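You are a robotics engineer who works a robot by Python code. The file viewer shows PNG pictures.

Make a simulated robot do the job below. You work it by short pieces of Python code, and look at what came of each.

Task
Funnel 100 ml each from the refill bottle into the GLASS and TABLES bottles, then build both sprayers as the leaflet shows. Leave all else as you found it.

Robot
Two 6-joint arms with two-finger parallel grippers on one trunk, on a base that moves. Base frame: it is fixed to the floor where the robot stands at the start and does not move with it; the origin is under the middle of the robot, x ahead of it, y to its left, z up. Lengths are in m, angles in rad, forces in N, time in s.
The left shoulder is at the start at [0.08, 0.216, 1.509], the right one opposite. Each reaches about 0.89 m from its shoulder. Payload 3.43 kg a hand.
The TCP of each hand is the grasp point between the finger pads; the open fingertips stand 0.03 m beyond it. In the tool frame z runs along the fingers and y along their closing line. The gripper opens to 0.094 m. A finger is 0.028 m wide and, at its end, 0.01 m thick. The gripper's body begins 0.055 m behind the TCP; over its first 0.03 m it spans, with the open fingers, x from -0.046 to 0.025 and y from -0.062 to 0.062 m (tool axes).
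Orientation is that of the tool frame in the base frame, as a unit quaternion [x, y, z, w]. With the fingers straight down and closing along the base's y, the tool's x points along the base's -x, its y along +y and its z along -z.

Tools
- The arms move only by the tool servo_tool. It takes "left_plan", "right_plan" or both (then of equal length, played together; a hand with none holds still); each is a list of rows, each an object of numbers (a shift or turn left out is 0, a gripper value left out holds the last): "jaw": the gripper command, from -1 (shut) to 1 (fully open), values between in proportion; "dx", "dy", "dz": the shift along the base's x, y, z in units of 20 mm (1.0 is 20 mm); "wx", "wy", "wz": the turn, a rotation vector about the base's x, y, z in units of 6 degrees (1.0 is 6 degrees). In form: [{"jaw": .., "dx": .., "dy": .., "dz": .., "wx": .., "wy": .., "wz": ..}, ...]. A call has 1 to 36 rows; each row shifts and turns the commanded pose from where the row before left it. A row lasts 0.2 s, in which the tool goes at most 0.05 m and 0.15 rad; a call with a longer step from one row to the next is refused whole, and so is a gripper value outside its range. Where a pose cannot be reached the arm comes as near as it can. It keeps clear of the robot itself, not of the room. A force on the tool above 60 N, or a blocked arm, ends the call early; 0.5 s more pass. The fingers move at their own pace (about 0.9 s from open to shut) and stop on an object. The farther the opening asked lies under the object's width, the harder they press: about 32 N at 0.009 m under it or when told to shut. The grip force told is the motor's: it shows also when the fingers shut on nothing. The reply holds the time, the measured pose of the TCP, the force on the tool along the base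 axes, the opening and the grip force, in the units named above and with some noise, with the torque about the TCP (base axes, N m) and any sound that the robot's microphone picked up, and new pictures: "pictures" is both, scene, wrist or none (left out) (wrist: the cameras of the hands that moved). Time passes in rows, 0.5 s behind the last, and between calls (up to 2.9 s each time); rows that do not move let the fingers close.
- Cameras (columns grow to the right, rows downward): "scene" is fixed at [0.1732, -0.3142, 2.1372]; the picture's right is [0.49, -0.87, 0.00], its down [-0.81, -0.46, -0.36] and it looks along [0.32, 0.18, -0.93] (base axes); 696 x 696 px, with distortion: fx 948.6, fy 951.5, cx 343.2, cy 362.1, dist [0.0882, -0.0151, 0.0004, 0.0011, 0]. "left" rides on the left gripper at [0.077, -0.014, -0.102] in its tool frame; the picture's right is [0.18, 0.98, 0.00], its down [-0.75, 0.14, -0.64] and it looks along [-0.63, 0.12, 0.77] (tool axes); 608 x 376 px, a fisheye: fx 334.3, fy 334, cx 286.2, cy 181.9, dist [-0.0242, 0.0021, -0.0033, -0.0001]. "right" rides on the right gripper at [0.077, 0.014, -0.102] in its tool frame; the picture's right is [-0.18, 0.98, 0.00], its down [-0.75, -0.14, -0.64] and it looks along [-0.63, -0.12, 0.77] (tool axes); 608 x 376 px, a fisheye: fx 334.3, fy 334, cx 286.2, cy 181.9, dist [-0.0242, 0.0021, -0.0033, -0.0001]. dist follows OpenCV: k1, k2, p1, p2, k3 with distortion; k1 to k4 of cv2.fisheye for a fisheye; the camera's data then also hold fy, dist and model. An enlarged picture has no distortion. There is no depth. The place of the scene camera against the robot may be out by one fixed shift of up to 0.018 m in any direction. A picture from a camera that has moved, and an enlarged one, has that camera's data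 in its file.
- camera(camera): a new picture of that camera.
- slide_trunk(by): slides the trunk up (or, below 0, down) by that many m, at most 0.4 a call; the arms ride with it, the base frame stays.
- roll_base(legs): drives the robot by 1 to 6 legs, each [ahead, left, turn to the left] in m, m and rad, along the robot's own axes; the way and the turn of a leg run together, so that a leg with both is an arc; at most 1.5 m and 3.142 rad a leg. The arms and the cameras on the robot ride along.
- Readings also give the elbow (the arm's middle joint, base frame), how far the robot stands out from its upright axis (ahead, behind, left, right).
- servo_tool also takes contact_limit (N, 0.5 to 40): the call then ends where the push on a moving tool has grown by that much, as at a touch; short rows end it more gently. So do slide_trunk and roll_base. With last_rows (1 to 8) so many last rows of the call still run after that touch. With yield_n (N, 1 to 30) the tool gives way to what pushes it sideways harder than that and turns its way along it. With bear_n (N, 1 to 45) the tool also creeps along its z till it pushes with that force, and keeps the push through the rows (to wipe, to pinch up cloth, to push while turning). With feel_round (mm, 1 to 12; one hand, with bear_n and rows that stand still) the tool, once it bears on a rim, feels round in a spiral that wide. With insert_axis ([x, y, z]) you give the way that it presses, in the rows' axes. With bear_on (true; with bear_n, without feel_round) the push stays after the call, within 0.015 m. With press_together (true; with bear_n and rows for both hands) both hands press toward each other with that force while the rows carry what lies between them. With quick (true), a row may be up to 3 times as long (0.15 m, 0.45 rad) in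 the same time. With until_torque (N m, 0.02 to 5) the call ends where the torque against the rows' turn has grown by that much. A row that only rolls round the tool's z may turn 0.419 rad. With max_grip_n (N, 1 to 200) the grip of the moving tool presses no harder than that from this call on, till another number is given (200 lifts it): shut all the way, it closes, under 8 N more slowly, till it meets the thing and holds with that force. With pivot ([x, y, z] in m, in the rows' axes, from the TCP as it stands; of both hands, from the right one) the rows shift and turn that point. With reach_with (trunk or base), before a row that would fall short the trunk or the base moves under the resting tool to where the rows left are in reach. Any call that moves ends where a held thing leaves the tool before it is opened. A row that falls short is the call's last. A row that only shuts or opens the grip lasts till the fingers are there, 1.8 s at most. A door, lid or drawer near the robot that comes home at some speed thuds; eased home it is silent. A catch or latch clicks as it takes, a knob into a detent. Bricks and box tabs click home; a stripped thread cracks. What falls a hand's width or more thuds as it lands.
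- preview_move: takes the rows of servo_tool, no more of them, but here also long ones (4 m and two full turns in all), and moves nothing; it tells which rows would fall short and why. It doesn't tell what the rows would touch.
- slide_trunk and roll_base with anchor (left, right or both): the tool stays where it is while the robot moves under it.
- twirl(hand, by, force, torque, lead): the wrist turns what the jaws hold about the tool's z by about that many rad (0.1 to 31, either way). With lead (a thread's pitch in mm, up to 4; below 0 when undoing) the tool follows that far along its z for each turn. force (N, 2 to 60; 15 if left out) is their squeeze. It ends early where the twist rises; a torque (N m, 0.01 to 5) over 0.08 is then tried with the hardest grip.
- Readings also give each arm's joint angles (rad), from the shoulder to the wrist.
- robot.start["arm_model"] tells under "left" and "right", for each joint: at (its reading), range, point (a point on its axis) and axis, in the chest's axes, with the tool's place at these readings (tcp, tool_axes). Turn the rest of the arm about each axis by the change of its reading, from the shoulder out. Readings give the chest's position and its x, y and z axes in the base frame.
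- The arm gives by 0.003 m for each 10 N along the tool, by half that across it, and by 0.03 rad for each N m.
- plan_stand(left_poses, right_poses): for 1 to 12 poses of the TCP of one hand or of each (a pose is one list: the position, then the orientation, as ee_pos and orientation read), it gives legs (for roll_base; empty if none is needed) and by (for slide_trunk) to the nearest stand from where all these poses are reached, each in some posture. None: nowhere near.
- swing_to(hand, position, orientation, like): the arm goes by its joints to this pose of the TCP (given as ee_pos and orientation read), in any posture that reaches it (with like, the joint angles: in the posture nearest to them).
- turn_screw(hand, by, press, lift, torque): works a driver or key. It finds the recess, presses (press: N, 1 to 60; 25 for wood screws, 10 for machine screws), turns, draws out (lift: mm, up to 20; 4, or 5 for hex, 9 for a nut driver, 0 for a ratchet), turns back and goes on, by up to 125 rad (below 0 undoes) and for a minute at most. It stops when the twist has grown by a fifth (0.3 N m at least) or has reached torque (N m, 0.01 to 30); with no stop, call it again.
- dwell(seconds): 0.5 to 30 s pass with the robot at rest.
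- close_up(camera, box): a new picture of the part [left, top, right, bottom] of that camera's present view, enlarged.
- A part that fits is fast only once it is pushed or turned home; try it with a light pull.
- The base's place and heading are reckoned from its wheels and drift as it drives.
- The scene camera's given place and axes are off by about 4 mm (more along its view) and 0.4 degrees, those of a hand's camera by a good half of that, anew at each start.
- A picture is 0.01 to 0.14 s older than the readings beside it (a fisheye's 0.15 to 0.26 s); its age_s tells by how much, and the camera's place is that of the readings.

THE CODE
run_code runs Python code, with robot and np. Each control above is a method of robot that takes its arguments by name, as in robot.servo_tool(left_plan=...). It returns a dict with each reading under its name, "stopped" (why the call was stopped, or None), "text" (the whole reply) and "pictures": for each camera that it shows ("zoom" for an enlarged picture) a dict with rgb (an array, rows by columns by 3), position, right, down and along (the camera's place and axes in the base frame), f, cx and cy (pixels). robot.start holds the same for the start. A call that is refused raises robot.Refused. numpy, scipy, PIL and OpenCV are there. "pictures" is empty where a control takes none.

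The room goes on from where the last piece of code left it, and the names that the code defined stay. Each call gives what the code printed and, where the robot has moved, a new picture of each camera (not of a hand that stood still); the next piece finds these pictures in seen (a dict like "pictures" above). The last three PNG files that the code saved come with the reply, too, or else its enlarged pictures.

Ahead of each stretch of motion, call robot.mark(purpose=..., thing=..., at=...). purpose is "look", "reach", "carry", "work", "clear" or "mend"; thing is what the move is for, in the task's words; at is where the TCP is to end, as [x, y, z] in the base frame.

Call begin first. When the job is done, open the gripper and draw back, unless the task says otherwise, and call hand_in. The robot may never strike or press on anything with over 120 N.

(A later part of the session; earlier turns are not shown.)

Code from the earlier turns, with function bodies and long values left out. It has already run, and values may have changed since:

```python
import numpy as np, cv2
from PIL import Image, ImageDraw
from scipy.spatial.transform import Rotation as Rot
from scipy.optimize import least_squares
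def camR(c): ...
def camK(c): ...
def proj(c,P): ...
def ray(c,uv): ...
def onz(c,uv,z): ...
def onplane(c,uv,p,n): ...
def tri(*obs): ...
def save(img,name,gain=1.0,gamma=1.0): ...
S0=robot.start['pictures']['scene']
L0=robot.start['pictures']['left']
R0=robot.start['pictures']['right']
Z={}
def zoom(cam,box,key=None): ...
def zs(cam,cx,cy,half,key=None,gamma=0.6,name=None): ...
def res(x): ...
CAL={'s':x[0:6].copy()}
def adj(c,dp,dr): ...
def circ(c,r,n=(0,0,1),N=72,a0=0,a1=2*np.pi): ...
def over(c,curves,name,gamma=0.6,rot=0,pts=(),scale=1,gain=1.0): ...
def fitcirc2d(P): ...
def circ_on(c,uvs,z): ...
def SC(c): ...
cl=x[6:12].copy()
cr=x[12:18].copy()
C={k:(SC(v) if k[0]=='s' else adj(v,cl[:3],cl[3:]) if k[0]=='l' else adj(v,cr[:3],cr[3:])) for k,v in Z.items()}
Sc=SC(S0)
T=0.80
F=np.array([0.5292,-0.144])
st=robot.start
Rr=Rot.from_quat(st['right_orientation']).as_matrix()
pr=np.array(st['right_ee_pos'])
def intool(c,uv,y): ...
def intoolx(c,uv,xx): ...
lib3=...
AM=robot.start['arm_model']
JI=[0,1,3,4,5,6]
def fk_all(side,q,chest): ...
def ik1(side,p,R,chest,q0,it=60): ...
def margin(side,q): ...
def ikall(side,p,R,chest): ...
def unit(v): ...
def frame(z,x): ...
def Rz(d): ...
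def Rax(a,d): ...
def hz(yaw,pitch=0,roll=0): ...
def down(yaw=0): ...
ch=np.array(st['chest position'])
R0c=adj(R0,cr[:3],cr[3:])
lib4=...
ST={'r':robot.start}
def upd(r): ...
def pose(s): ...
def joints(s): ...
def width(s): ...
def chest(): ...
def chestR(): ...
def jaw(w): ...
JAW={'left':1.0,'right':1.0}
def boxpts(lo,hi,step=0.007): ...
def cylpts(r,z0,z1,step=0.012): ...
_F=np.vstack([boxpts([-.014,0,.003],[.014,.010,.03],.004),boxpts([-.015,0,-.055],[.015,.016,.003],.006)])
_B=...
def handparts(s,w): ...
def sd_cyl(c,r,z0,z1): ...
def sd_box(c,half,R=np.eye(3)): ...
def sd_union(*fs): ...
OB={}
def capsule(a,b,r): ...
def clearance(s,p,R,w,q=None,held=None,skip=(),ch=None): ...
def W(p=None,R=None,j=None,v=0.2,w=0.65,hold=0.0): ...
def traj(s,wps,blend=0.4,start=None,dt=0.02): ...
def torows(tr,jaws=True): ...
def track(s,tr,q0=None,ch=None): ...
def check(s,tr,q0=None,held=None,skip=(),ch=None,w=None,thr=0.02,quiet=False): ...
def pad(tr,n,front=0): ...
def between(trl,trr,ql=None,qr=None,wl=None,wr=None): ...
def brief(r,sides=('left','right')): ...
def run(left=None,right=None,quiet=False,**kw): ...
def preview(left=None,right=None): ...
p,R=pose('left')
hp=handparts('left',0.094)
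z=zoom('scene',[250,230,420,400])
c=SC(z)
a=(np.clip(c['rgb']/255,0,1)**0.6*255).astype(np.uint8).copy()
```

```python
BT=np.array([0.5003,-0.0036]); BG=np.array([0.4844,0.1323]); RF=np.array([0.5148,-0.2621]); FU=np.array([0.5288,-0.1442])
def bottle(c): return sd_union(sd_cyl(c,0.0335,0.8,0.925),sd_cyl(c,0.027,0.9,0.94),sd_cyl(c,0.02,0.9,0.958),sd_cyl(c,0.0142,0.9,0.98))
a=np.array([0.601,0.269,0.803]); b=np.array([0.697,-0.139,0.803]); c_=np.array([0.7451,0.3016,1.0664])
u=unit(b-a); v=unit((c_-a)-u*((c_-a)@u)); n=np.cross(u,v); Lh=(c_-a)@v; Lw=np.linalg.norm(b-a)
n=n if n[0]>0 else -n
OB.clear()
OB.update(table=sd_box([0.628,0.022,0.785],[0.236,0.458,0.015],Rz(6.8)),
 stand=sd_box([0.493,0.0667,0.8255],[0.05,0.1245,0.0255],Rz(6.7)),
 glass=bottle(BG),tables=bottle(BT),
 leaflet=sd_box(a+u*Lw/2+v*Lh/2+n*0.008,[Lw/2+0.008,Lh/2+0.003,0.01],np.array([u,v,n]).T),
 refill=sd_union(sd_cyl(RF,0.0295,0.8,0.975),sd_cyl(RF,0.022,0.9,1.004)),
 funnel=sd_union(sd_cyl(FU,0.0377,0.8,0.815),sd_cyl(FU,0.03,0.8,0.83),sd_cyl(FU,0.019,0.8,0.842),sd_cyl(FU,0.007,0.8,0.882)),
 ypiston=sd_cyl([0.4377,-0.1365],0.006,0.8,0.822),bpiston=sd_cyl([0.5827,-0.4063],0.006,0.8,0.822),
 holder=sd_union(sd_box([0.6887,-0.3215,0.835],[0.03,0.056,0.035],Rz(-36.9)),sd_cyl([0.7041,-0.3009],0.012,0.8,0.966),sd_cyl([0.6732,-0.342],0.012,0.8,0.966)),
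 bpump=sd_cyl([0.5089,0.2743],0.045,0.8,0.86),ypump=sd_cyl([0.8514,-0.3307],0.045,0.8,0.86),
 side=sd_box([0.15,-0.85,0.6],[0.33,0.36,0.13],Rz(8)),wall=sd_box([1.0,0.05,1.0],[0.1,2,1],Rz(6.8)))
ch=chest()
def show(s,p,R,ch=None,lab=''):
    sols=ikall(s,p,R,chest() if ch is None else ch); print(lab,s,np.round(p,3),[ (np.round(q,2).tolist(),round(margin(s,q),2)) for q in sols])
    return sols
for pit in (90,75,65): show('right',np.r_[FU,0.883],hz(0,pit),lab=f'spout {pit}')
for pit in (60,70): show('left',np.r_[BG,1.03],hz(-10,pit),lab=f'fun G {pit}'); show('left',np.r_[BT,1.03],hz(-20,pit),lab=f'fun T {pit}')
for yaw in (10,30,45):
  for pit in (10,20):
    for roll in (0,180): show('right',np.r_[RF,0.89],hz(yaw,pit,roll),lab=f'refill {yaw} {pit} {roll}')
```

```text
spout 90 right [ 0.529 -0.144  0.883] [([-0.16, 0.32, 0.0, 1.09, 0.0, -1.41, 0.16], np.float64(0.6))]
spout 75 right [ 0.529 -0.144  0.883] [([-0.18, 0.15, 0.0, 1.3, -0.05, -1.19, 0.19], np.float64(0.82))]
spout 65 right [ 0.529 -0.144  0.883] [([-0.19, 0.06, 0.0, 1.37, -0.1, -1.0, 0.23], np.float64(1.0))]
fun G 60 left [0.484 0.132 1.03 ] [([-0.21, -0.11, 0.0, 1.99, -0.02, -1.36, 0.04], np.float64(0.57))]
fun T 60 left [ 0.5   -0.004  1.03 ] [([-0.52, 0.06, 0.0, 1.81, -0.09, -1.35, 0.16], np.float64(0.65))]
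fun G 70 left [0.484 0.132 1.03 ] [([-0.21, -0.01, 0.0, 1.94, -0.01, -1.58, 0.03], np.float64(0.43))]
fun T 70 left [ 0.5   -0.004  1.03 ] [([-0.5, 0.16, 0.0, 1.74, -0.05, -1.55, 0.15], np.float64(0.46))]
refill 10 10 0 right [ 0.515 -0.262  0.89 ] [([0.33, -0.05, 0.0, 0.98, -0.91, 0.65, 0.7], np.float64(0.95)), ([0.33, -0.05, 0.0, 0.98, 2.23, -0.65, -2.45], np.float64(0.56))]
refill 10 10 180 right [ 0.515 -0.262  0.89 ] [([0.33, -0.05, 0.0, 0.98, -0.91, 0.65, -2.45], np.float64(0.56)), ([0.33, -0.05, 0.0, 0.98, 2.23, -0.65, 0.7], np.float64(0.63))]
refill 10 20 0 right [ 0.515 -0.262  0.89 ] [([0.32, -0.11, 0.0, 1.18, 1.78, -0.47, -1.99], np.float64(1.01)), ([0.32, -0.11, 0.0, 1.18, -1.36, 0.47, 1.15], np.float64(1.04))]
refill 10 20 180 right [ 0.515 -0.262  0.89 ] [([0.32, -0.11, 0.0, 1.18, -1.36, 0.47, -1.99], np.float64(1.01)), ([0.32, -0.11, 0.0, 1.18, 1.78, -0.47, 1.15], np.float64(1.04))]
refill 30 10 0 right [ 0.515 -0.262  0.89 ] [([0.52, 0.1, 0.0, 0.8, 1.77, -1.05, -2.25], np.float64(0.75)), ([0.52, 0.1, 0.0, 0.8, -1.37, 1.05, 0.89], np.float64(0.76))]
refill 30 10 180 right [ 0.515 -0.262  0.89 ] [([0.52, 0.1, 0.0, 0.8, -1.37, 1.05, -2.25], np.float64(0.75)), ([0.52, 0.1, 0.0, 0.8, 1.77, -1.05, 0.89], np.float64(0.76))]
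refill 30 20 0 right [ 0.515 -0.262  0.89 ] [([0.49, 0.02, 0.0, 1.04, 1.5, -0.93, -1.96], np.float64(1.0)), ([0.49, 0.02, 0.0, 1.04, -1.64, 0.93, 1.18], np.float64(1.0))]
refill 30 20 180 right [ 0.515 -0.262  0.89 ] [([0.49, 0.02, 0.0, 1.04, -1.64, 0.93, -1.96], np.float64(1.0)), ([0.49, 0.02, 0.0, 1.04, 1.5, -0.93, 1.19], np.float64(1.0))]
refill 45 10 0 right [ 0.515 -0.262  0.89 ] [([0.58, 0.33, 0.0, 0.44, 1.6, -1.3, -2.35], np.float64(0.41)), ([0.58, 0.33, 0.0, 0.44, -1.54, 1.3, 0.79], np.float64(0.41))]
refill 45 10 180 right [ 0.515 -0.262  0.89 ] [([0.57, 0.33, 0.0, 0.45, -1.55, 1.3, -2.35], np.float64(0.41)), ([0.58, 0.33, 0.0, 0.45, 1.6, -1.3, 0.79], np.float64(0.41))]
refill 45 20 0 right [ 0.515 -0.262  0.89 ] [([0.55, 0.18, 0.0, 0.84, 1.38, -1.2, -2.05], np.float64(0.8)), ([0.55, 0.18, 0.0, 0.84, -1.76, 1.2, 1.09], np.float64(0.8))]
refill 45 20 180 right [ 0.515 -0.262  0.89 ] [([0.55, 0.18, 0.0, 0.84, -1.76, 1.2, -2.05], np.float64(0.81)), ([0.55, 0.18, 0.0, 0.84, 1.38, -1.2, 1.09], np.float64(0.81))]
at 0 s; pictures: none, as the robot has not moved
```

```python
Rp=hz(0,82); zr=Rp[:,2]
tipc=np.r_[FU,0.857]; Pp=tipc-0.03*zr+np.array([0.002,0,0])
HO=np.array([0.50,0.02,1.10])     # rim centre at the hand-over
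Rx90=Rax([1,0,0],90)
Rr_h=Rx90@Rp; Pr_h=HO+Rx90@(Pp-np.r_[FU,T])
Rlf=hz(0,62); Rl_h=Rx90.T@Rlf
band=HO+np.array([0,-0.0045,0]); Pl_h=band-0.016*Rl_h[:,2]
trR=traj('right',[W([0.42,-0.22,1.02],Rp,jaw(0.04)),W(Pp-zr*0.075,Rp,jaw(0.04)),W(Pp-zr*0.04,v=0.1)])
trL=traj('left',[W(Pl_h+np.array([-0.01,0.075,0.0]),Rl_h)])
qR=check('right',trR,thr=0.04); qL=check('left',trL,thr=0.04); between(trL,pad(trR,len(trR)+3,4))
tr2=traj('right',[W(Pp,v=0.05),W(Pp+[0,0,0.10]),W(Pr_h+[0,-0.0,0],Rr_h)],start=trR[-1][:2])
fun=np.vstack([cylpts(0.0377,0,0.009,0.006),cylpts(0.022,0.028,0.03)])+np.r_[FU,T]
held=(fun-Pp)@Rp
q2=check('right',tr2[8:],q0=qR[-1],held=held,skip=('funnel',),w=0.013,thr=0.04)
tr3=traj('left',[W(Pl_h,v=0.08)],start=trL[-1][:2]); q3=check('left',tr3,q0=qL[-1]); between(tr3,[tr2[-1]],qL[-1],q2[-1],wr=0.013)
preview(left=trL,right=pad(trR,len(trR)+3,4))
```

```text
right rows 13 ikerr 0.0000@7 margin 0.03 max dq 0.14 q_end [-0.17  0.18  0.    1.42 -0.02 -1.46  0.17]
   near: [('fing', 'funnel', np.float64(19.8), 13), ('body', 'refill', np.float64(27.1), 13), ('fing', 'refill', np.float64(27.5), 8)]
left rows 15 ikerr 0.0000@10 margin 0.10 max dq 0.15 q_end [ 0.22 -0.11  0.    1.65  1.58 -1.3  -0.02]
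   near: []
   between arms (np.float64(0.1538), 17, 'fing', 'body')
right rows 13 ikerr 0.0000@2 margin 0.35 max dq 0.13 q_end [ 0.14  0.12  0.    1.4   1.57 -1.57 -0.05]
   near: [('held', 'tables', np.float64(15.3), 5)]
left rows 7 ikerr 0.0000@5 margin 0.70 max dq 0.05 q_end [-0.02 -0.1   0.    1.65  1.58 -1.06 -0.03]
   near: []
   between arms (np.float64(0.0443), 7, 'fing', 'fing')
   preview: every row is in reach
at 0 s; pictures: scene
```

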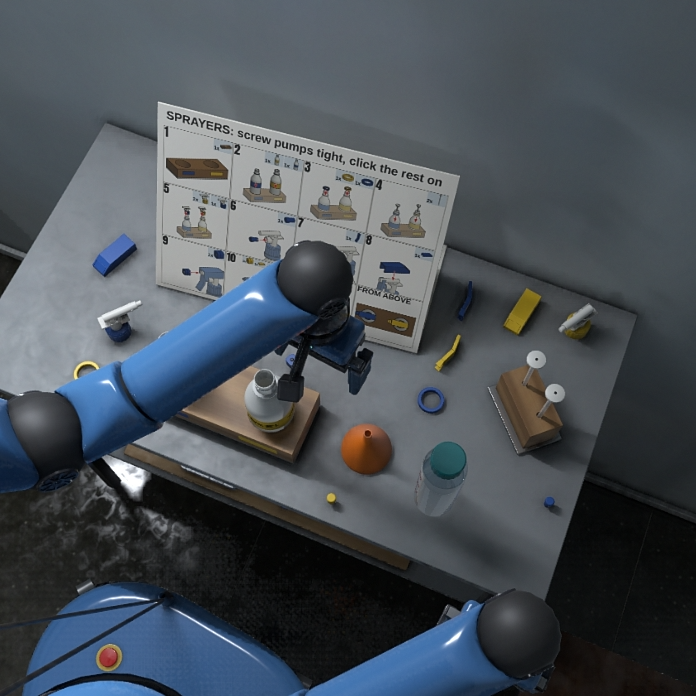

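```python
trR2=pad(trR,len(trR)+1,2); between(trL,trR2)
robot.mark(purpose='reach',thing='funnel',at=[float(v) for v in trR[-1][0]])
r=run(left=trL,right=trR2); print(r['text'])
```

```text
between arms (np.float64(0.1199), 10, 'fing', 'body')
left p [0.4818 0.1044 1.1014] F [0.0, 0.7, -0.3] T [-0.01, 0.02, 0.02] w 0.094 g 0.1 q [ 0.22 -0.11  0.    1.66  1.57 -1.3  -0.02]
right p [ 0.5211 -0.1438  0.9263] F [0.7, -0.1, 0.8] T [0.0, 0.0, 0.0] w 0.0404 g 0.1 q [-0.17  0.18  0.    1.42 -0.02 -1.46  0.17]
t 3.5 stopped: None | left joints allow a turn about the tool's z of: [2.967, -2.967] / right joints allow a turn about the tool's z of: [2.793, -3.142] | chest [-0.0003, 0.0006, 1.5087]
   left err mm [-0.7 -0.2  1.4] deg [0.24 0.06 0.17]
   right err mm [ 0.   0.4 -0. ] deg [-0.02  0.2   0.34]
time: 3.5
left_ee_pos: [0.4818, 0.1044, 1.1014]
left_orientation: [-0.172, 0.687, -0.684, 0.172]
left_force: [0.0, 0.7, -0.3]
left_wrist_torque: [-0.01, 0.02, 0.02]
left_width: 0.094
left_gripper_force: 0.1
left_joint angles: [0.223, -0.108, 0.0, 1.662, 1.573, -1.304, -0.019]
left_elbow: [0.0765, 0.2151, 1.1418]
right_ee_pos: [0.5211, -0.1438, 0.9263]
right_orientation: [-0.003, 0.998, 0.0, 0.068]
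right_force: [0.7, -0.1, 0.8]
right_wrist_torque: [0.0, 0.0, 0.0]
right_width: 0.0404
right_gripper_force: 0.1
right_joint angles: [-0.171, 0.178, 0.0, 1.415, -0.023, -1.457, 0.168]
right_elbow: [0.1801, -0.1998, 1.1588]
left joints allow a turn about the tool's z of: [2.967, -2.967]
right joints allow a turn about the tool's z of: [2.793, -3.142]
trunk travel left (down, up): [-0.84, 0.0]
robot x, y, heading: [0.0001, -0.0007, 0.001]
stands out: [0.559, 0.332, 0.337, 0.304]
chest position: [-0.0003, 0.0006, 1.5087]
chest axes: [[1.0, 0.0, -0.0003], [0.0, 1.0, -0.0001], [0.0003, 0.0001, 1.0]]
at 4 s; pictures: scene, right, left
```

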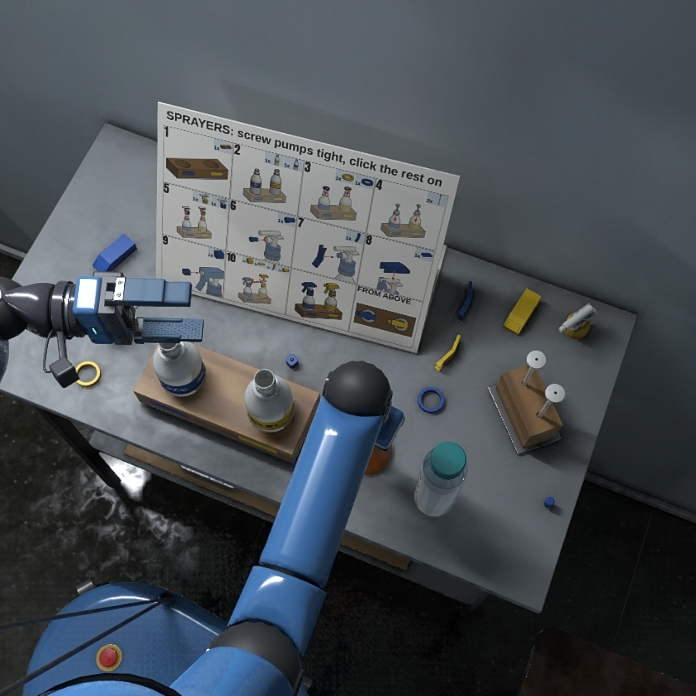

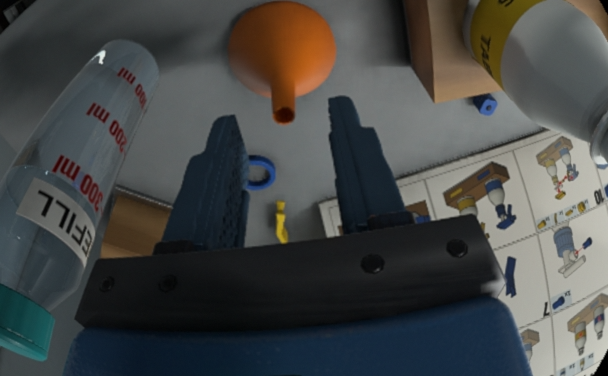

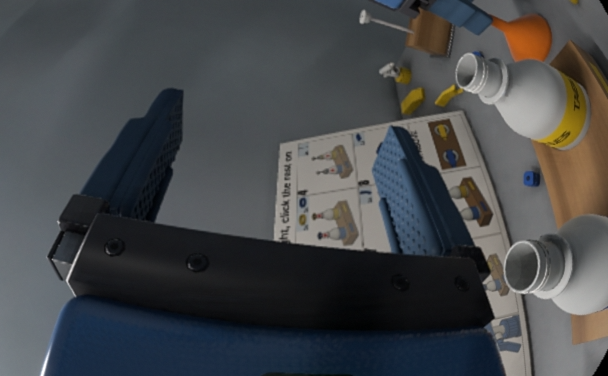

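```python
S1=seen['scene']; R1=seen['right']; L1=seen['left']
z=zoom('right',[0,30,170,300],'r1_ref'); save(np.rot90(z['rgb'],2),'a.png',gamma=0.5)
z=zoom('scene',[290,215,390,315],'s1_7'); save(z['rgb'],'b.png',gamma=0.6)
z=zoom('scene',[215,240,305,330],'s1_10'); save(z['rgb'],'c.png',gamma=0.6)
```

```text
at 4 s; pictures: a.png, b.png, c.png
```

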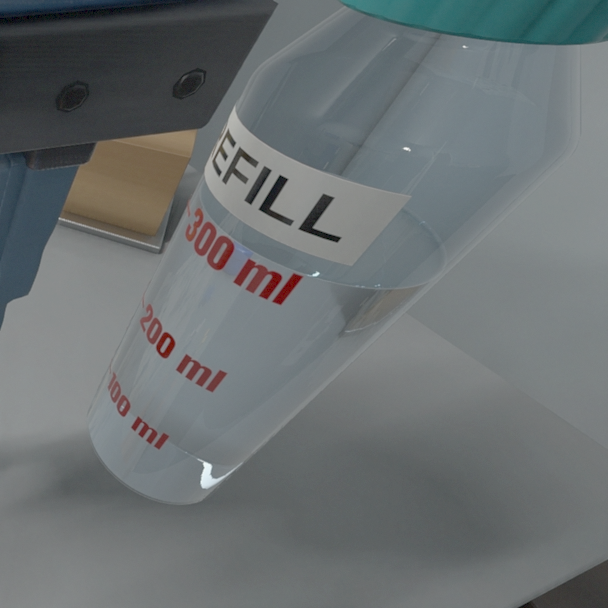

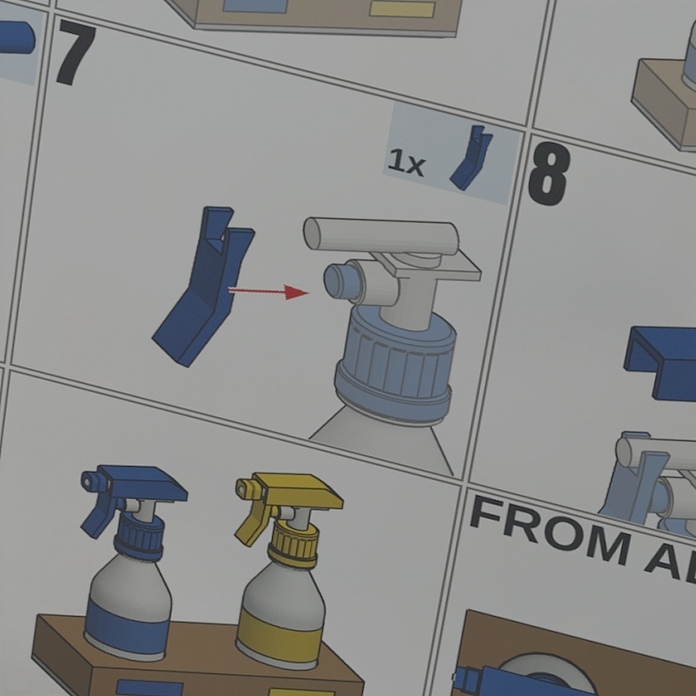

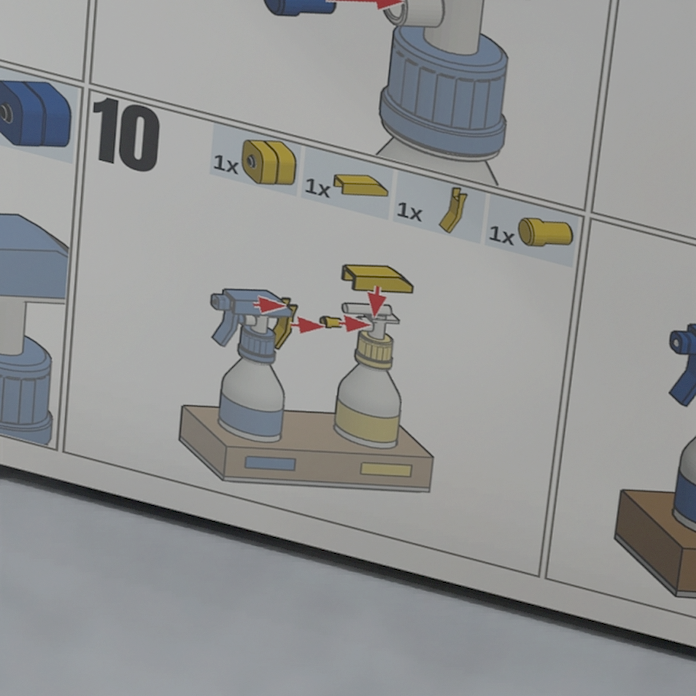

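```python
z=zoom('scene',[60,270,260,470],'s1_a'); save(z['rgb'],'a.png',gamma=0.6)
z=zoom('left',[350,0,520,130],'l1_a'); save(z['rgb'],'b.png',gamma=0.6)
z=zoom('left',[480,150,608,376],'l1_b'); save(z['rgb'],'c.png',gamma=0.6)
```

```text
at 4 s; pictures: a.png, b.png, c.png
```

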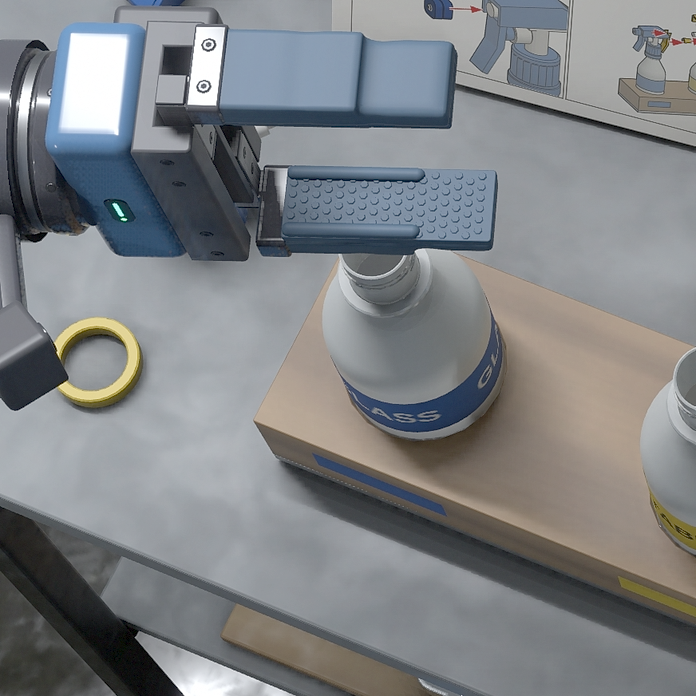

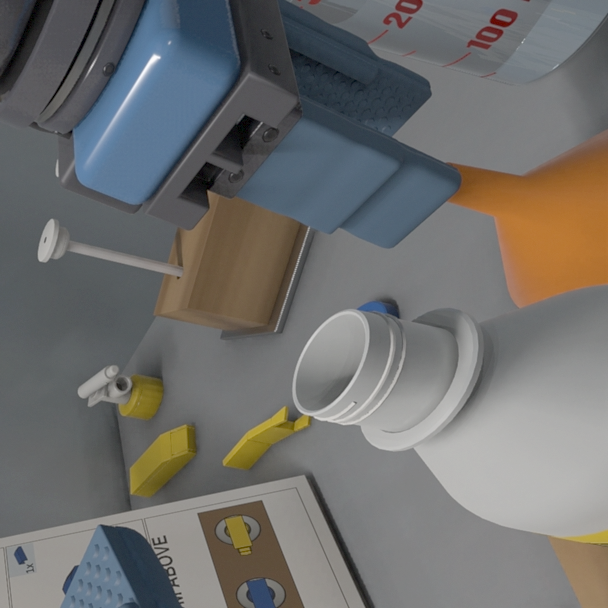

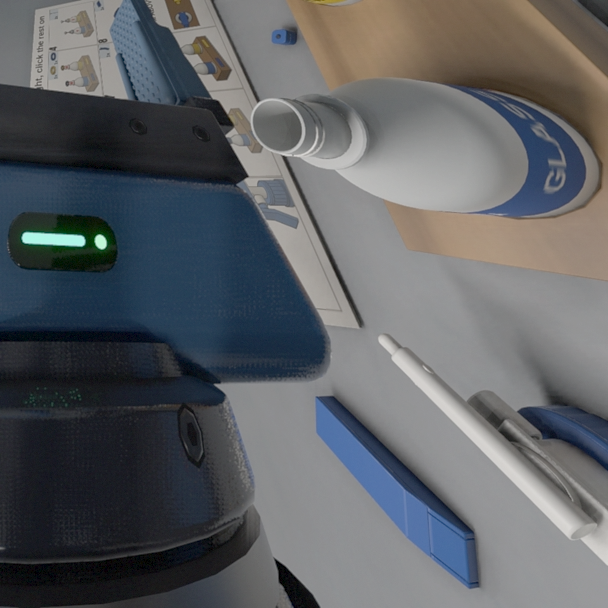

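```python
def camdelta(c,d):
    M=camR(c); return adj(c,M.T@d[:3],M.T@d[3:])
CAL['l']=np.r_[camR(L0)@cl[:3],camR(L0)@cl[3:]]; CAL['r']=np.r_[camR(R0)@cr[:3],camR(R0)@cr[3:]]
def CC(c,cam): return SC(c) if cam[0]=='s' else camdelta(c,CAL[cam[0]])
def zc(cam,box,key=None):
    z=zoom(cam,box,key); c=CC(z,cam)
    if key: C[key]=c
    return c
def zat(cam,P,half,key=None):
    "enlarge round a point of the room"
    full=CC(robot.camera(camera=cam)['pictures'][cam],cam); u=proj(full,P)[0]; H,Wd=full['rgb'].shape[:2]
    x0=int(np.clip(u[0]-half,0,Wd-2*half)); y0=int(np.clip(u[1]-half,0,H-2*half))
    return zc(cam,[x0,y0,x0+2*half,y0+2*half],key)
def toolpts(s,P):
    p,R=pose(s); return p+np.atleast_2d(P)@R.T
def padcurves(s):
    w=width(s)/2; return [toolpts(s,[[.014,y,-.03],[.014,y,.03],[-.014,y,.03],[-.014,y,-.03]]) for y in(w,-w)]
c=zat('right',np.r_[FU,0.865],90,'r1_f')
over(c,[circ([*FU,T],0.0372),circ([*FU,0.8815],0.0059),circ([*FU,0.85],0.007)]+padcurves('right'),'o1.png')
def oncyl(c,uv,ctr,r,far=False):
    o,v=ray(c,uv); d=o[:2]-ctr; A=v[:2]@v[:2]; Bq=2*d@v[:2]; Cq=d@d-r*r; D=Bq*Bq-4*A*Cq
    t=(-Bq+(1 if far else -1)*np.sqrt(max(D,0)))/(2*A); return o+t*v
c=CC(Z['r1_ref'],'right')
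for n,uv in [('level',(330,280)),('level',(380,289)),('level',(415,287)),('300',(287,290)),('200',(217,382)),('100',(162,442)),('label lo',(352,264)),('label hi',(410,197)),('bottom',(150,500))]:
    p=oncyl(c,(607-uv[0],607-uv[1]),RF,0.0285); print(n,p,np.degrees(np.arctan2(*(p[:2]-RF)[::-1])))
over(c,[circ([*RF,T],0.0285),circ([*RF,0.935],0.0275),circ([*RF,0.965],0.0285),circ([*RF,0.984],0.0218),circ([*RF,0.982],0.018)],'o2.png',rot=2,gamma=0.5)
```

```text
level [ 0.4919 -0.2451  0.9331] 143.3413917027988
level [ 0.4875 -0.2541  0.9328] 163.61623037463147
level [ 0.4863 -0.262   0.9329] 179.74739949477458
300 [ 0.4957 -0.2409  0.9268] 132.02967147617449
200 [ 0.4956 -0.241   0.8867] 132.29198460440824
100 [ 0.4972 -0.2397  0.8465] 128.07435275002527
label lo [ 0.4912 -0.2462  0.9388] 146.03355470707757
label hi [ 0.4911 -0.2463  0.9571] 146.2581903221243
bottom [ 0.4912 -0.2461  0.8066] 145.72757367377434
at 4 s; pictures: o1.png, o2.png
```

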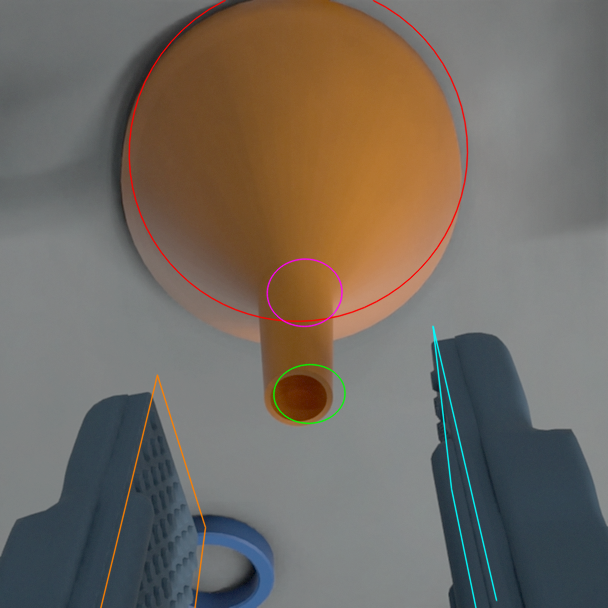

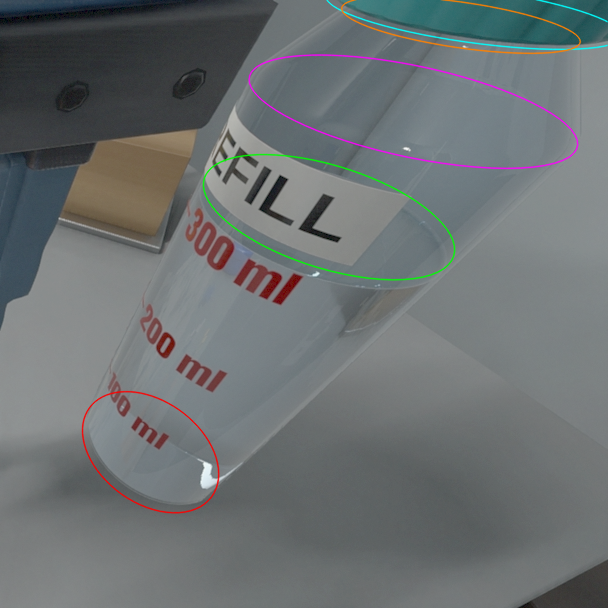

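```python
Pp=Pp+np.array([0,-0.001,0]); FU=FU+np.array([0,-0.001])
robot.mark(purpose='reach',thing='funnel',at=[float(v) for v in Pp])
tr=traj('right',[W(Pp,Rp,jaw(0.04),v=0.06),W(j=-1,hold=0.5)],blend=0.3)
r=run(right=tr,max_grip_n=15)
```

```text
right p [ 0.5264 -0.1467  0.8874] F [0.1, 0.3, 0.1] T [0.01, 0.0, 0.01] w 0.0154 g 0.6 q [-0.16  0.21  0.    1.25 -0.02 -1.32  0.17]
t 5.7 stopped: None | right joints allow a turn about the tool's z of: [2.793, -3.142] | chest [-0.0004, 0.0006, 1.5087]
   right err mm [-0.2 -1.5  0.7] deg [ 0.24 -0.02 -0.21]
at 6 s; pictures: scene, right
```

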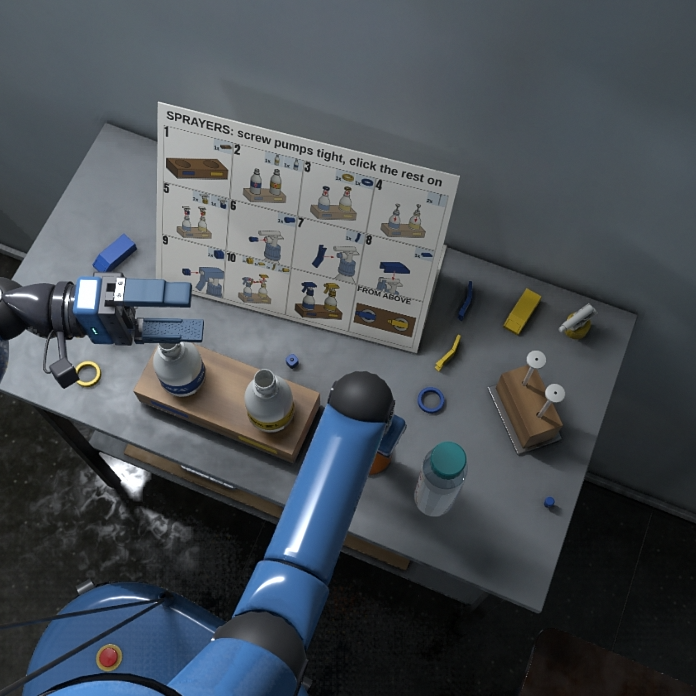

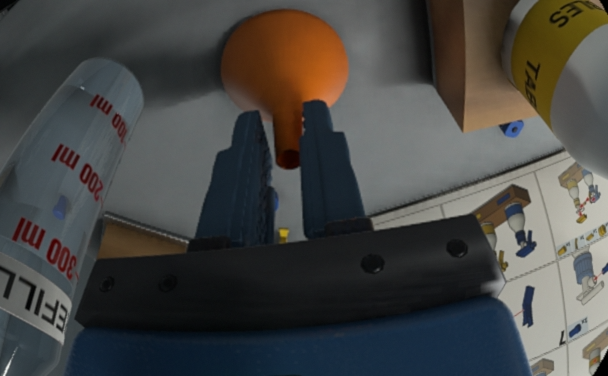

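```python
r=robot.camera(camera='right'); print(r.keys()); print(r['text'])
A=[robot.camera(camera='right')['pictures']['right'] for i in range(5)]
for c in A: print(c['position'],c['along'],c['right'])
r=upd(robot.dwell(seconds=0.5)); brief(r)
c=zat('right',np.r_[FU,0.865],70,'r2_f')
over(c,[circ([*FU,T],0.0372),circ([*FU,0.8815],0.0059),circ([*FU,0.85],0.007)]+padcurves('right'),'o1.png')
```

```text
dict_keys(['stopped', 'text', 'taken', 'pictures'])
taken
[ 0.4336 -0.1321  0.9781] [ 0.7307 -0.1193 -0.6722] [0.1865 0.982  0.0285]
[ 0.4336 -0.1321  0.9781] [ 0.7307 -0.1193 -0.6722] [0.1865 0.982  0.0285]
[ 0.4336 -0.1321  0.9781] [ 0.7307 -0.1193 -0.6722] [0.1865 0.982  0.0285]
[ 0.4336 -0.1321  0.9781] [ 0.7307 -0.1193 -0.6722] [0.1865 0.982  0.0285]
[ 0.4336 -0.1321  0.9781] [ 0.7307 -0.1193 -0.6722] [0.1865 0.982  0.0285]
left p [0.4822 0.1046 1.1007] F [-0.7, -0.1, -0.1] T [0.03, 0.0, -0.02] w 0.094 g 0.1 q [ 0.22 -0.11  0.    1.66  1.57 -1.3  -0.02]
right p [ 0.5265 -0.1468  0.8873] F [0.0, -0.4, 1.9] T [-0.02, -0.03, 0.0] w 0.0129 g 10.8 q [-0.16  0.21  0.    1.25 -0.02 -1.32  0.17]
t 6.3 stopped: None |  | chest [-0.0005, 0.0006, 1.5087]
at 6 s; pictures: scene, o1.png
```

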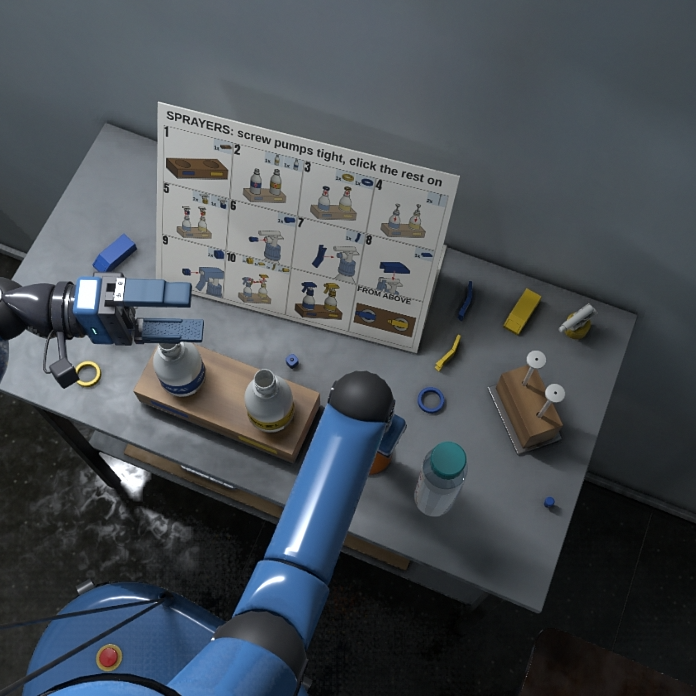

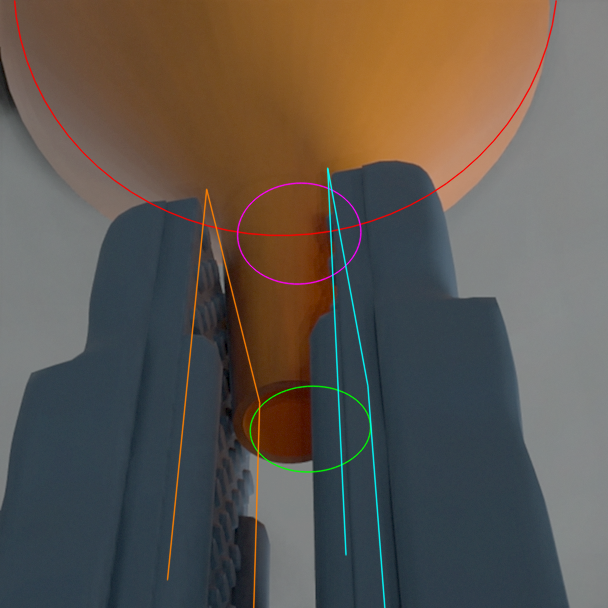

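```python
p,R=pose('right'); FUN_pick=(p.copy(),R.copy())
rim_t=R.T@(np.r_[FU[0]-0.0003,p[1],T]-p); ax_t=R.T@np.array([0,0,-1.])   # funnel in the right hand: rim centre, axis spout->mouth
Rr_h=Rx90@R; Pr_h=HO-Rr_h@rim_t
tr=traj('right',[W(p+[0,0,0.05],v=0.12),W(p+[-0.005,0.0,0.14],Rax([1,0,0],10)@R),W(Pr_h,Rr_h)])
check('right',tr[3:],held=held,skip=('funnel',),w=0.013,thr=0.04)
robot.mark(purpose='carry',thing='funnel',at=[float(v) for v in Pr_h])
r=run(right=tr); del OB['funnel']
```

```text
right rows 15 ikerr 0.0000@2 margin 0.27 max dq 0.13 q_end [ 0.14  0.12  0.    1.4   1.57 -1.57 -0.05]
   near: [('body', 'refill', np.float64(26.2), 0), ('held', 'tables', np.float64(27.9), 10)]
right p [ 0.4968 -0.0668  1.0995] F [-0.1, -0.1, 0.1] T [0.0, -0.02, -0.03] w 0.0124 g 15.4 q [ 0.14  0.11  0.    1.41  1.57 -1.56 -0.04]
t 10.4 stopped: None | right joints allow a turn about the tool's z of: [2.967, -2.967] | chest [-0.0005, 0.0004, 1.5087]
   right err mm [-1.2  0.5 -0.5] deg [-0.12  0.35 -0.16]
at 10 s; pictures: scene, right
```

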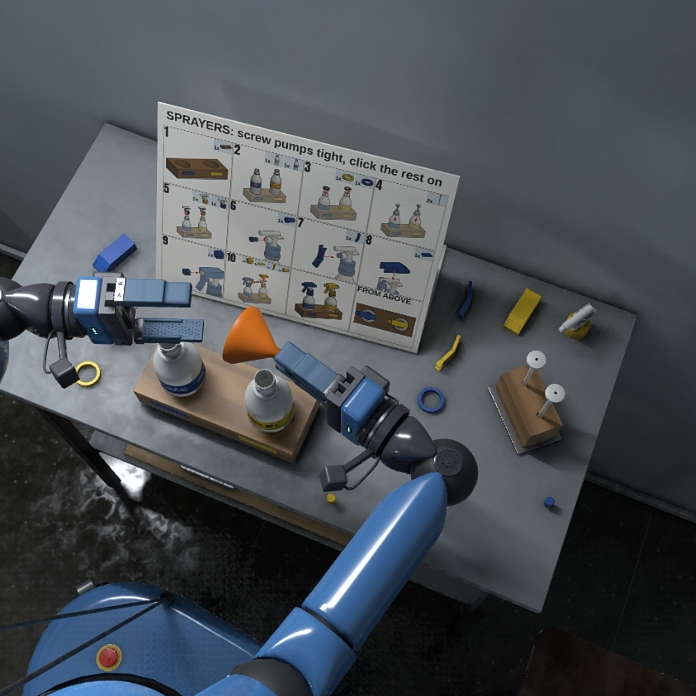

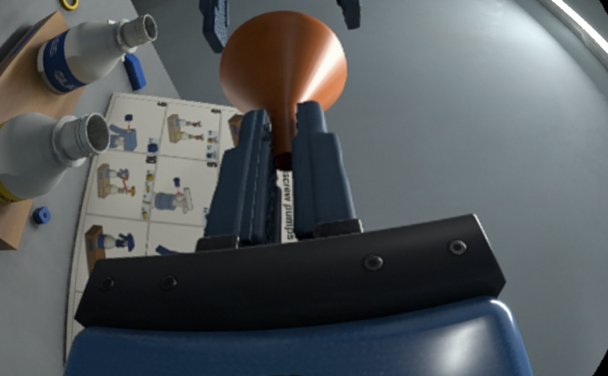

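```python
p,R=pose('right'); rim=p+R@rim_t; ax=R@ax_t; print(rim,ax)
cv=[circ(rim,0.0375,ax),circ(rim-ax*0.009,0.0375,ax),circ(rim-ax*0.05,0.007,ax)]
c=zat('left',rim,130,'l2_f'); over(c,cv+padcurves('left'),'o1.png')
c=zat('scene',rim,90,'s2_f'); over(c,cv+padcurves('left')+padcurves('right')+[circ([*BT,0.98],0.0135)],'o2.png')
c=zc('right',[0,0,200,200],'r2_b'); over(c,[circ([*BT,0.98],0.0135),circ([*BG,0.98],0.0135)],'o3.png')
```

```text
[0.499  0.0205 1.0993] [ 0.0028  1.     -0.0022]
at 10 s; pictures: o1.png, o2.png, o3.png
```

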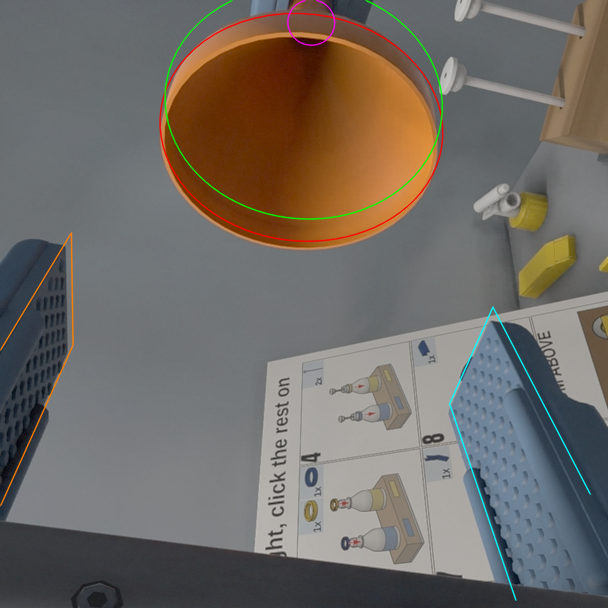

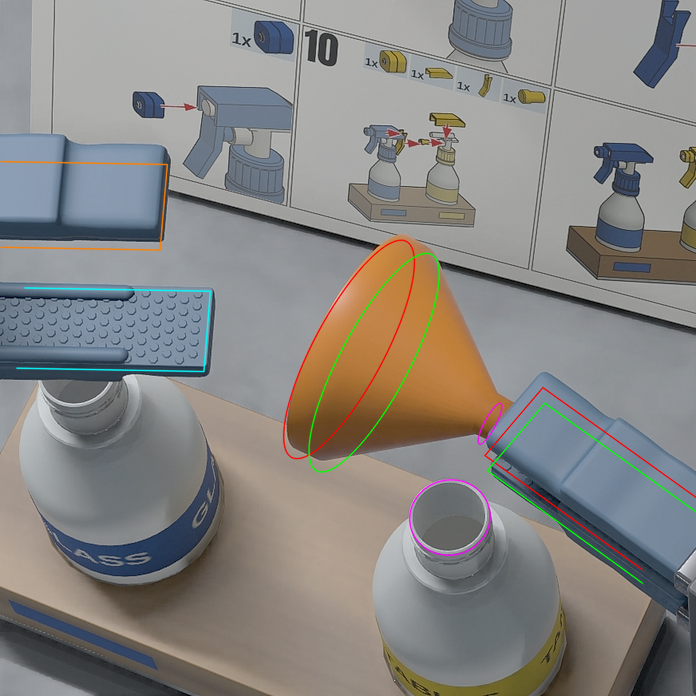

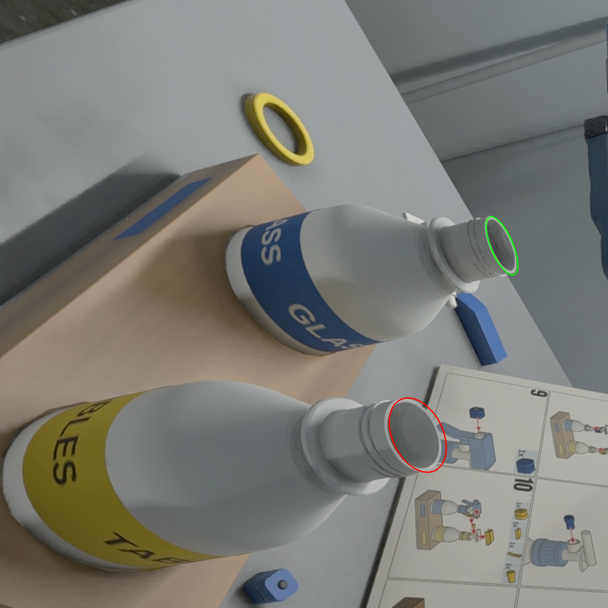

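```python
def curvedist(c,P,uvs):
    q=proj(c,P); a=q[:-1]; d=q[1:]-a; out=[]
    for u in np.atleast_2d(np.array(uvs,float)):
        t=np.clip(((u-a)*d).sum(1)/np.maximum((d*d).sum(1),1e-12),0,1); e=u-(a+t[:,None]*d); i=np.argmin((e*e).sum(1))
        out.append(np.linalg.norm(e[i])*np.sign(d[i,0]*e[i,1]-d[i,1]*e[i,0]))
    return np.array(out)
def f(x):
    n=unit([x[3],1,x[4]]); cc=circ(x[:3],x[5],n,N=200)
    tip=x[:3]-n*0.065-(p+R@rim_t-ax*0.065)
    return np.r_[curvedist(C['l2_f'],cc,[(163,135),(305,249),(439,152),(300,33),(200,62),(400,72),(200,213),(400,220)]),
                 curvedist(C['s2_f'],cc,[(287,425),(300,365),(335,298),(370,254),(400,236)]),tip/0.002]
s_=least_squares(f,np.r_[rim,0,0,0.0372]); print(s_.x,np.round(s_.fun,1))
rim=s_.x[:3]; ax=unit([s_.x[3],1,s_.x[4]])
# left hand square to the funnel as it lies
Ralign=Rot.align_vectors([ax],[[0,1,0]])[0].as_matrix()
Rl=Ralign@Rl_h; Pl=rim-ax*0.0045-0.015*Rl[:,2]
tr=traj('left',[W(Pl-Rl[:,2]*0.05,Rl,v=0.12),W(Pl,v=0.07),W(j=-1,hold=0.8)],blend=0.3)
check('left',tr); print(Pl)
robot.mark(purpose='reach',thing='funnel',at=[float(v) for v in Pl])
r=run(left=tr,max_grip_n=12)
```

```text
[0.5021 0.0217 1.0987 0.01   0.0064 0.0371] [-0.   0.3  0.9  0.1  0.6 -0.9  2.5  0.1  1.5 -0.8 -0.5  0.4  2.9  1.3  0.6 -0.6]
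left rows 11 ikerr 0.0000@7 margin 0.70 max dq 0.05 q_end [-0.01 -0.09  0.    1.63  1.58 -1.08 -0.03]
   near: []
[0.4951 0.0305 1.0988]
left p [0.4952 0.0298 1.0991] F [-0.1, 1.3, 0.1] T [0.05, -0.03, 0.01] w 0.0741 g 2.2 q [-0.01 -0.09  0.    1.64  1.58 -1.08 -0.03]
t 13.2 stopped: None | left joints allow a turn about the tool's z of: [2.967, -2.967] | chest [-0.0005, 0.0005, 1.5087]
   left err mm [ 0.1 -0.7  0.3] deg [-0.27 -0.06 -0.  ]
at 13 s; pictures: scene, left
```

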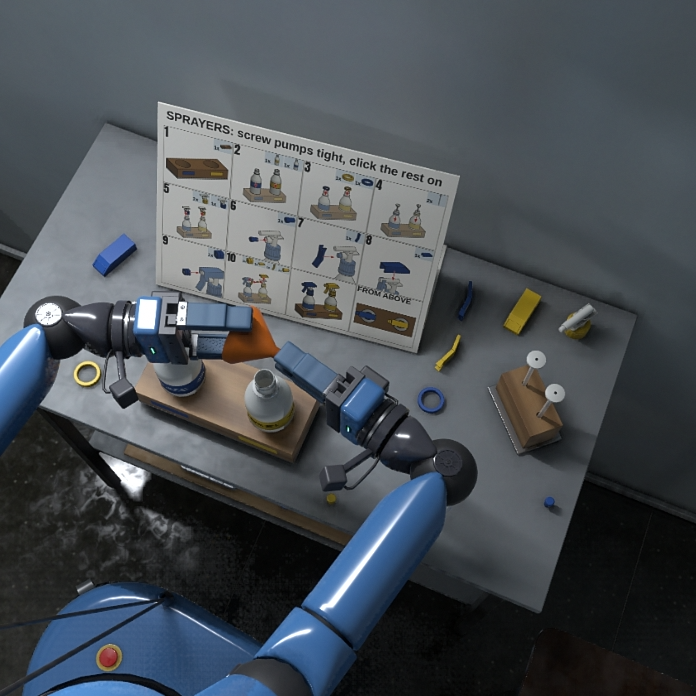

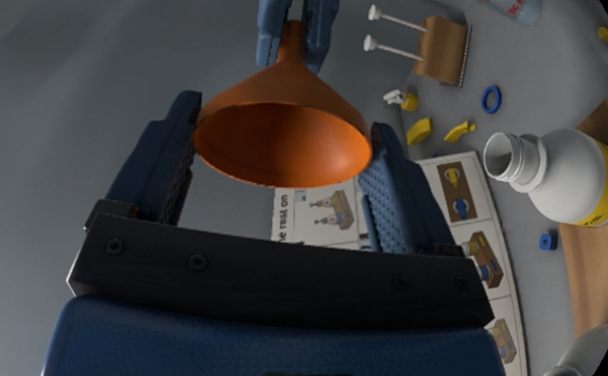

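```python
pl,Rl=pose('left'); rimL=Rl.T@(np.r_[rim[0],rim[1],pl[2]]-pl); rimL[1]=0; axL=Rl.T@ax; axL[1]=0; axL=unit(axL); print(rimL,axL)
def funpose(B,zrim,yaw):
    R=hz(yaw,62); R=Rot.align_vectors([[0,0,1]],[R@axL])[0].as_matrix()@R
    return np.r_[B,zrim]-R@rimL,R
Pg,Rg=funpose(BG,1.075,-5)
def funpts(rim,ax):
    return np.vstack([circ(rim-ax*h,r,ax,N=24) for h,r in[(0,.0375),(.009,.0375),(.03,.022),(.05,.007),(.065,.0065),(.0815,.006)]])
heldL=funpts(rimL,axL)
trL=traj('left',[W(hold=0.8),W(pl+[0,0.04,0]),W(Pg,Rg)])
qL=check('left',trL,held=heldL,w=0.074,thr=0.04)
Rg_r=hz(30,18,0); Pg_r=np.r_[RF,0.895]
pr,Rr=pose('right')
trR=traj('right',[W(j=1.0,hold=0.6),W(pr+[-0.01,-0.04,0]),W([0.40,-0.24,1.06],Rot.from_matrix(Rr).__mul__(Rot.from_rotvec(0.6*Rot.from_matrix(Rr.T@Rg_r).as_rotvec())).as_matrix()),W(Pg_r-Rg_r[:,2]*0.115+[0,0,0.0],Rg_r),W(Pg_r-Rg_r[:,2]*0.07,v=0.12)])
qR=check('right',trR,thr=0.05); between(trL,trR,wl=0.074)
# later poses
gz=Pg_r[2]
def botpose(base_pt,heading,tilt,ref):
    "tool pose that puts bottle point ref (bottle frame: x pour side, z up from table level of pick) at base_pt"
    Rb=Rz(heading-90)@Rax([0,1,0],tilt); Rt=Rb@hz(90,18,0)
    return np.array(base_pt)+Rb@(np.array([0,0,gz])-np.array(ref)),Rt
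LIP=np.array([0.018,0,1.001])
for Bc in (BG,BT):
  for hd in (70,80,90):
    q=qR[-1]; out=[]
    for tl in (0,45,75,95):
        p,R=botpose(np.r_[Bc+[-0.012,0],1.05],hd,tl,LIP); q,e=ik1('right',p,R,chest(),q); out.append((np.round(q[JI],2).tolist(),round(e,3)))
    print(hd,out[0],out[2],out[3])
```

```text
[-0.0024  0.      0.0103] [-0.4694  0.     -0.883 ]
left rows 20 ikerr 0.0000@4 margin 0.42 max dq 0.13 q_end [-0.24 -0.06  0.    2.13 -0.07 -1.59  0.14]
   near: [('held', 'glass', np.float64(13.5), 20)]
right rows 21 ikerr 0.0000@16 margin 0.30 max dq 0.20 q_end [ 0.71 -0.1   0.    1.25  1.4  -1.14 -1.9 ]
   near: [('fing', 'refill', np.float64(28.3), 21), ('body', 'refill', np.float64(36.2), 5)]
   between arms (np.float64(0.0325), 1, 'fing', 'fing')
70 ([-0.5, 0.09, 1.14, 1.5, -0.68, -1.74], np.float64(0.0)) ([-0.57, -0.02, 1.43, 1.59, -0.96, -0.4], np.float64(0.0)) ([-0.55, -0.03, 1.48, 1.68, -0.99, -0.08], np.float64(0.0))
80 ([-0.43, 0.16, 1.04, 1.46, -0.9, -1.8], np.float64(0.0)) ([-0.48, 0.03, 1.37, 1.55, -1.21, -0.41], np.float64(0.0)) ([-0.47, 0.03, 1.42, 1.64, -1.24, -0.06], np.float64(0.0))
90 ([-0.39, 0.26, 0.9, 1.41, -1.1, -1.88], np.float64(0.0)) ([-0.41, 0.1, 1.28, 1.51, -1.45, -0.43], np.float64(0.0)) ([-0.41, 0.1, 1.33, 1.61, -1.48, -0.06], np.float64(0.0))
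70 ([-0.11, 0.01, 1.23, 1.39, -1.05, -1.79], np.float64(0.0)) ([-0.15, -0.12, 1.52, 1.52, -1.37, -0.4], np.float64(0.0)) ([-0.14, -0.11, 1.57, 1.62, -1.4, -0.04], np.float64(0.0))
80 ([-0.06, 0.1, 1.12, 1.34, -1.25, -1.85], np.float64(0.0)) ([-0.08, -0.04, 1.44, 1.48, -1.6, -0.42], np.float64(0.0)) ([-0.08, -0.03, 1.49, 1.59, -1.63, -0.03], np.float64(0.0))
90 ([-0.04, 0.21, 0.97, 1.29, -1.42, -1.93], np.float64(0.0)) ([-0.05, 0.06, 1.33, 1.44, -1.81, -0.45], np.float64(0.0)) ([-0.04, 0.06, 1.38, 1.56, -1.84, -0.04], np.float64(0.0))
at 13 s; pictures: none, as the robot has not moved
```

```python
r=upd(robot.dwell(seconds=0.5)); brief(r)
assert r['left_gripper_force']>8
robot.mark(purpose='carry',thing='funnel',at=[float(v) for v in Pg])
trL=traj('left',[W(hold=0.8),W(pl+[0,0.04,0]),W(Pg,Rg)])
trR=traj('right',[W(j=1.0,hold=0.6),W(pr+[-0.01,-0.04,0]),W([0.40,-0.24,1.06],Rot.from_matrix(Rr).__mul__(Rot.from_rotvec(0.6*Rot.from_matrix(Rr.T@Rg_r).as_rotvec())).as_matrix()),W(Pg_r-Rg_r[:,2]*0.115+[0,0,0.0],Rg_r),W(Pg_r-Rg_r[:,2]*0.07,v=0.12)])
r=run(left=trL,right=trR)
```

```text
left p [0.4954 0.0298 1.0988] F [-0.7, 0.0, 1.7] T [-0.03, 0.03, -0.01] w 0.0717 g 9.7 q [-0.01 -0.09  0.    1.63  1.58 -1.08 -0.03]
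right p [ 0.4971 -0.0666  1.099 ] F [0.3, 0.0, -1.9] T [-0.07, -0.01, -0.02] w 0.0121 g 14.0 q [ 0.14  0.11  0.    1.41  1.57 -1.56 -0.04]
t 13.7 stopped: None |  | chest [-0.0004, 0.0005, 1.5087]
left p [0.4782 0.1325 1.0825] F [-0.3, 0.2, 0.4] T [0.02, 0.01, 0.0] w 0.0711 g 12.5 q [-0.25 -0.06  0.    2.13 -0.08 -1.59  0.14]
right p [ 0.4583 -0.2946  0.9159] F [0.2, 0.0, -0.3] T [0.01, 0.0, -0.01] w 0.0941 g 0.1 q [ 0.7  -0.11  0.    1.26  1.4  -1.13 -1.9 ]
t 19.4 stopped: None | left joints allow a turn about the tool's z of: [3.142, -2.793] / right joints allow a turn about the tool's z of: [4.887, -1.047] | chest [-0.0006, 0.0004, 1.5087]
   left err mm [ 0.7 -0.4 -0.5] deg [0.39 0.19 0.14]
   right err mm [ 1.2  0.8 -0.7] deg [-0.17  0.07 -0.02]
at 19 s; pictures: scene, right, left
```

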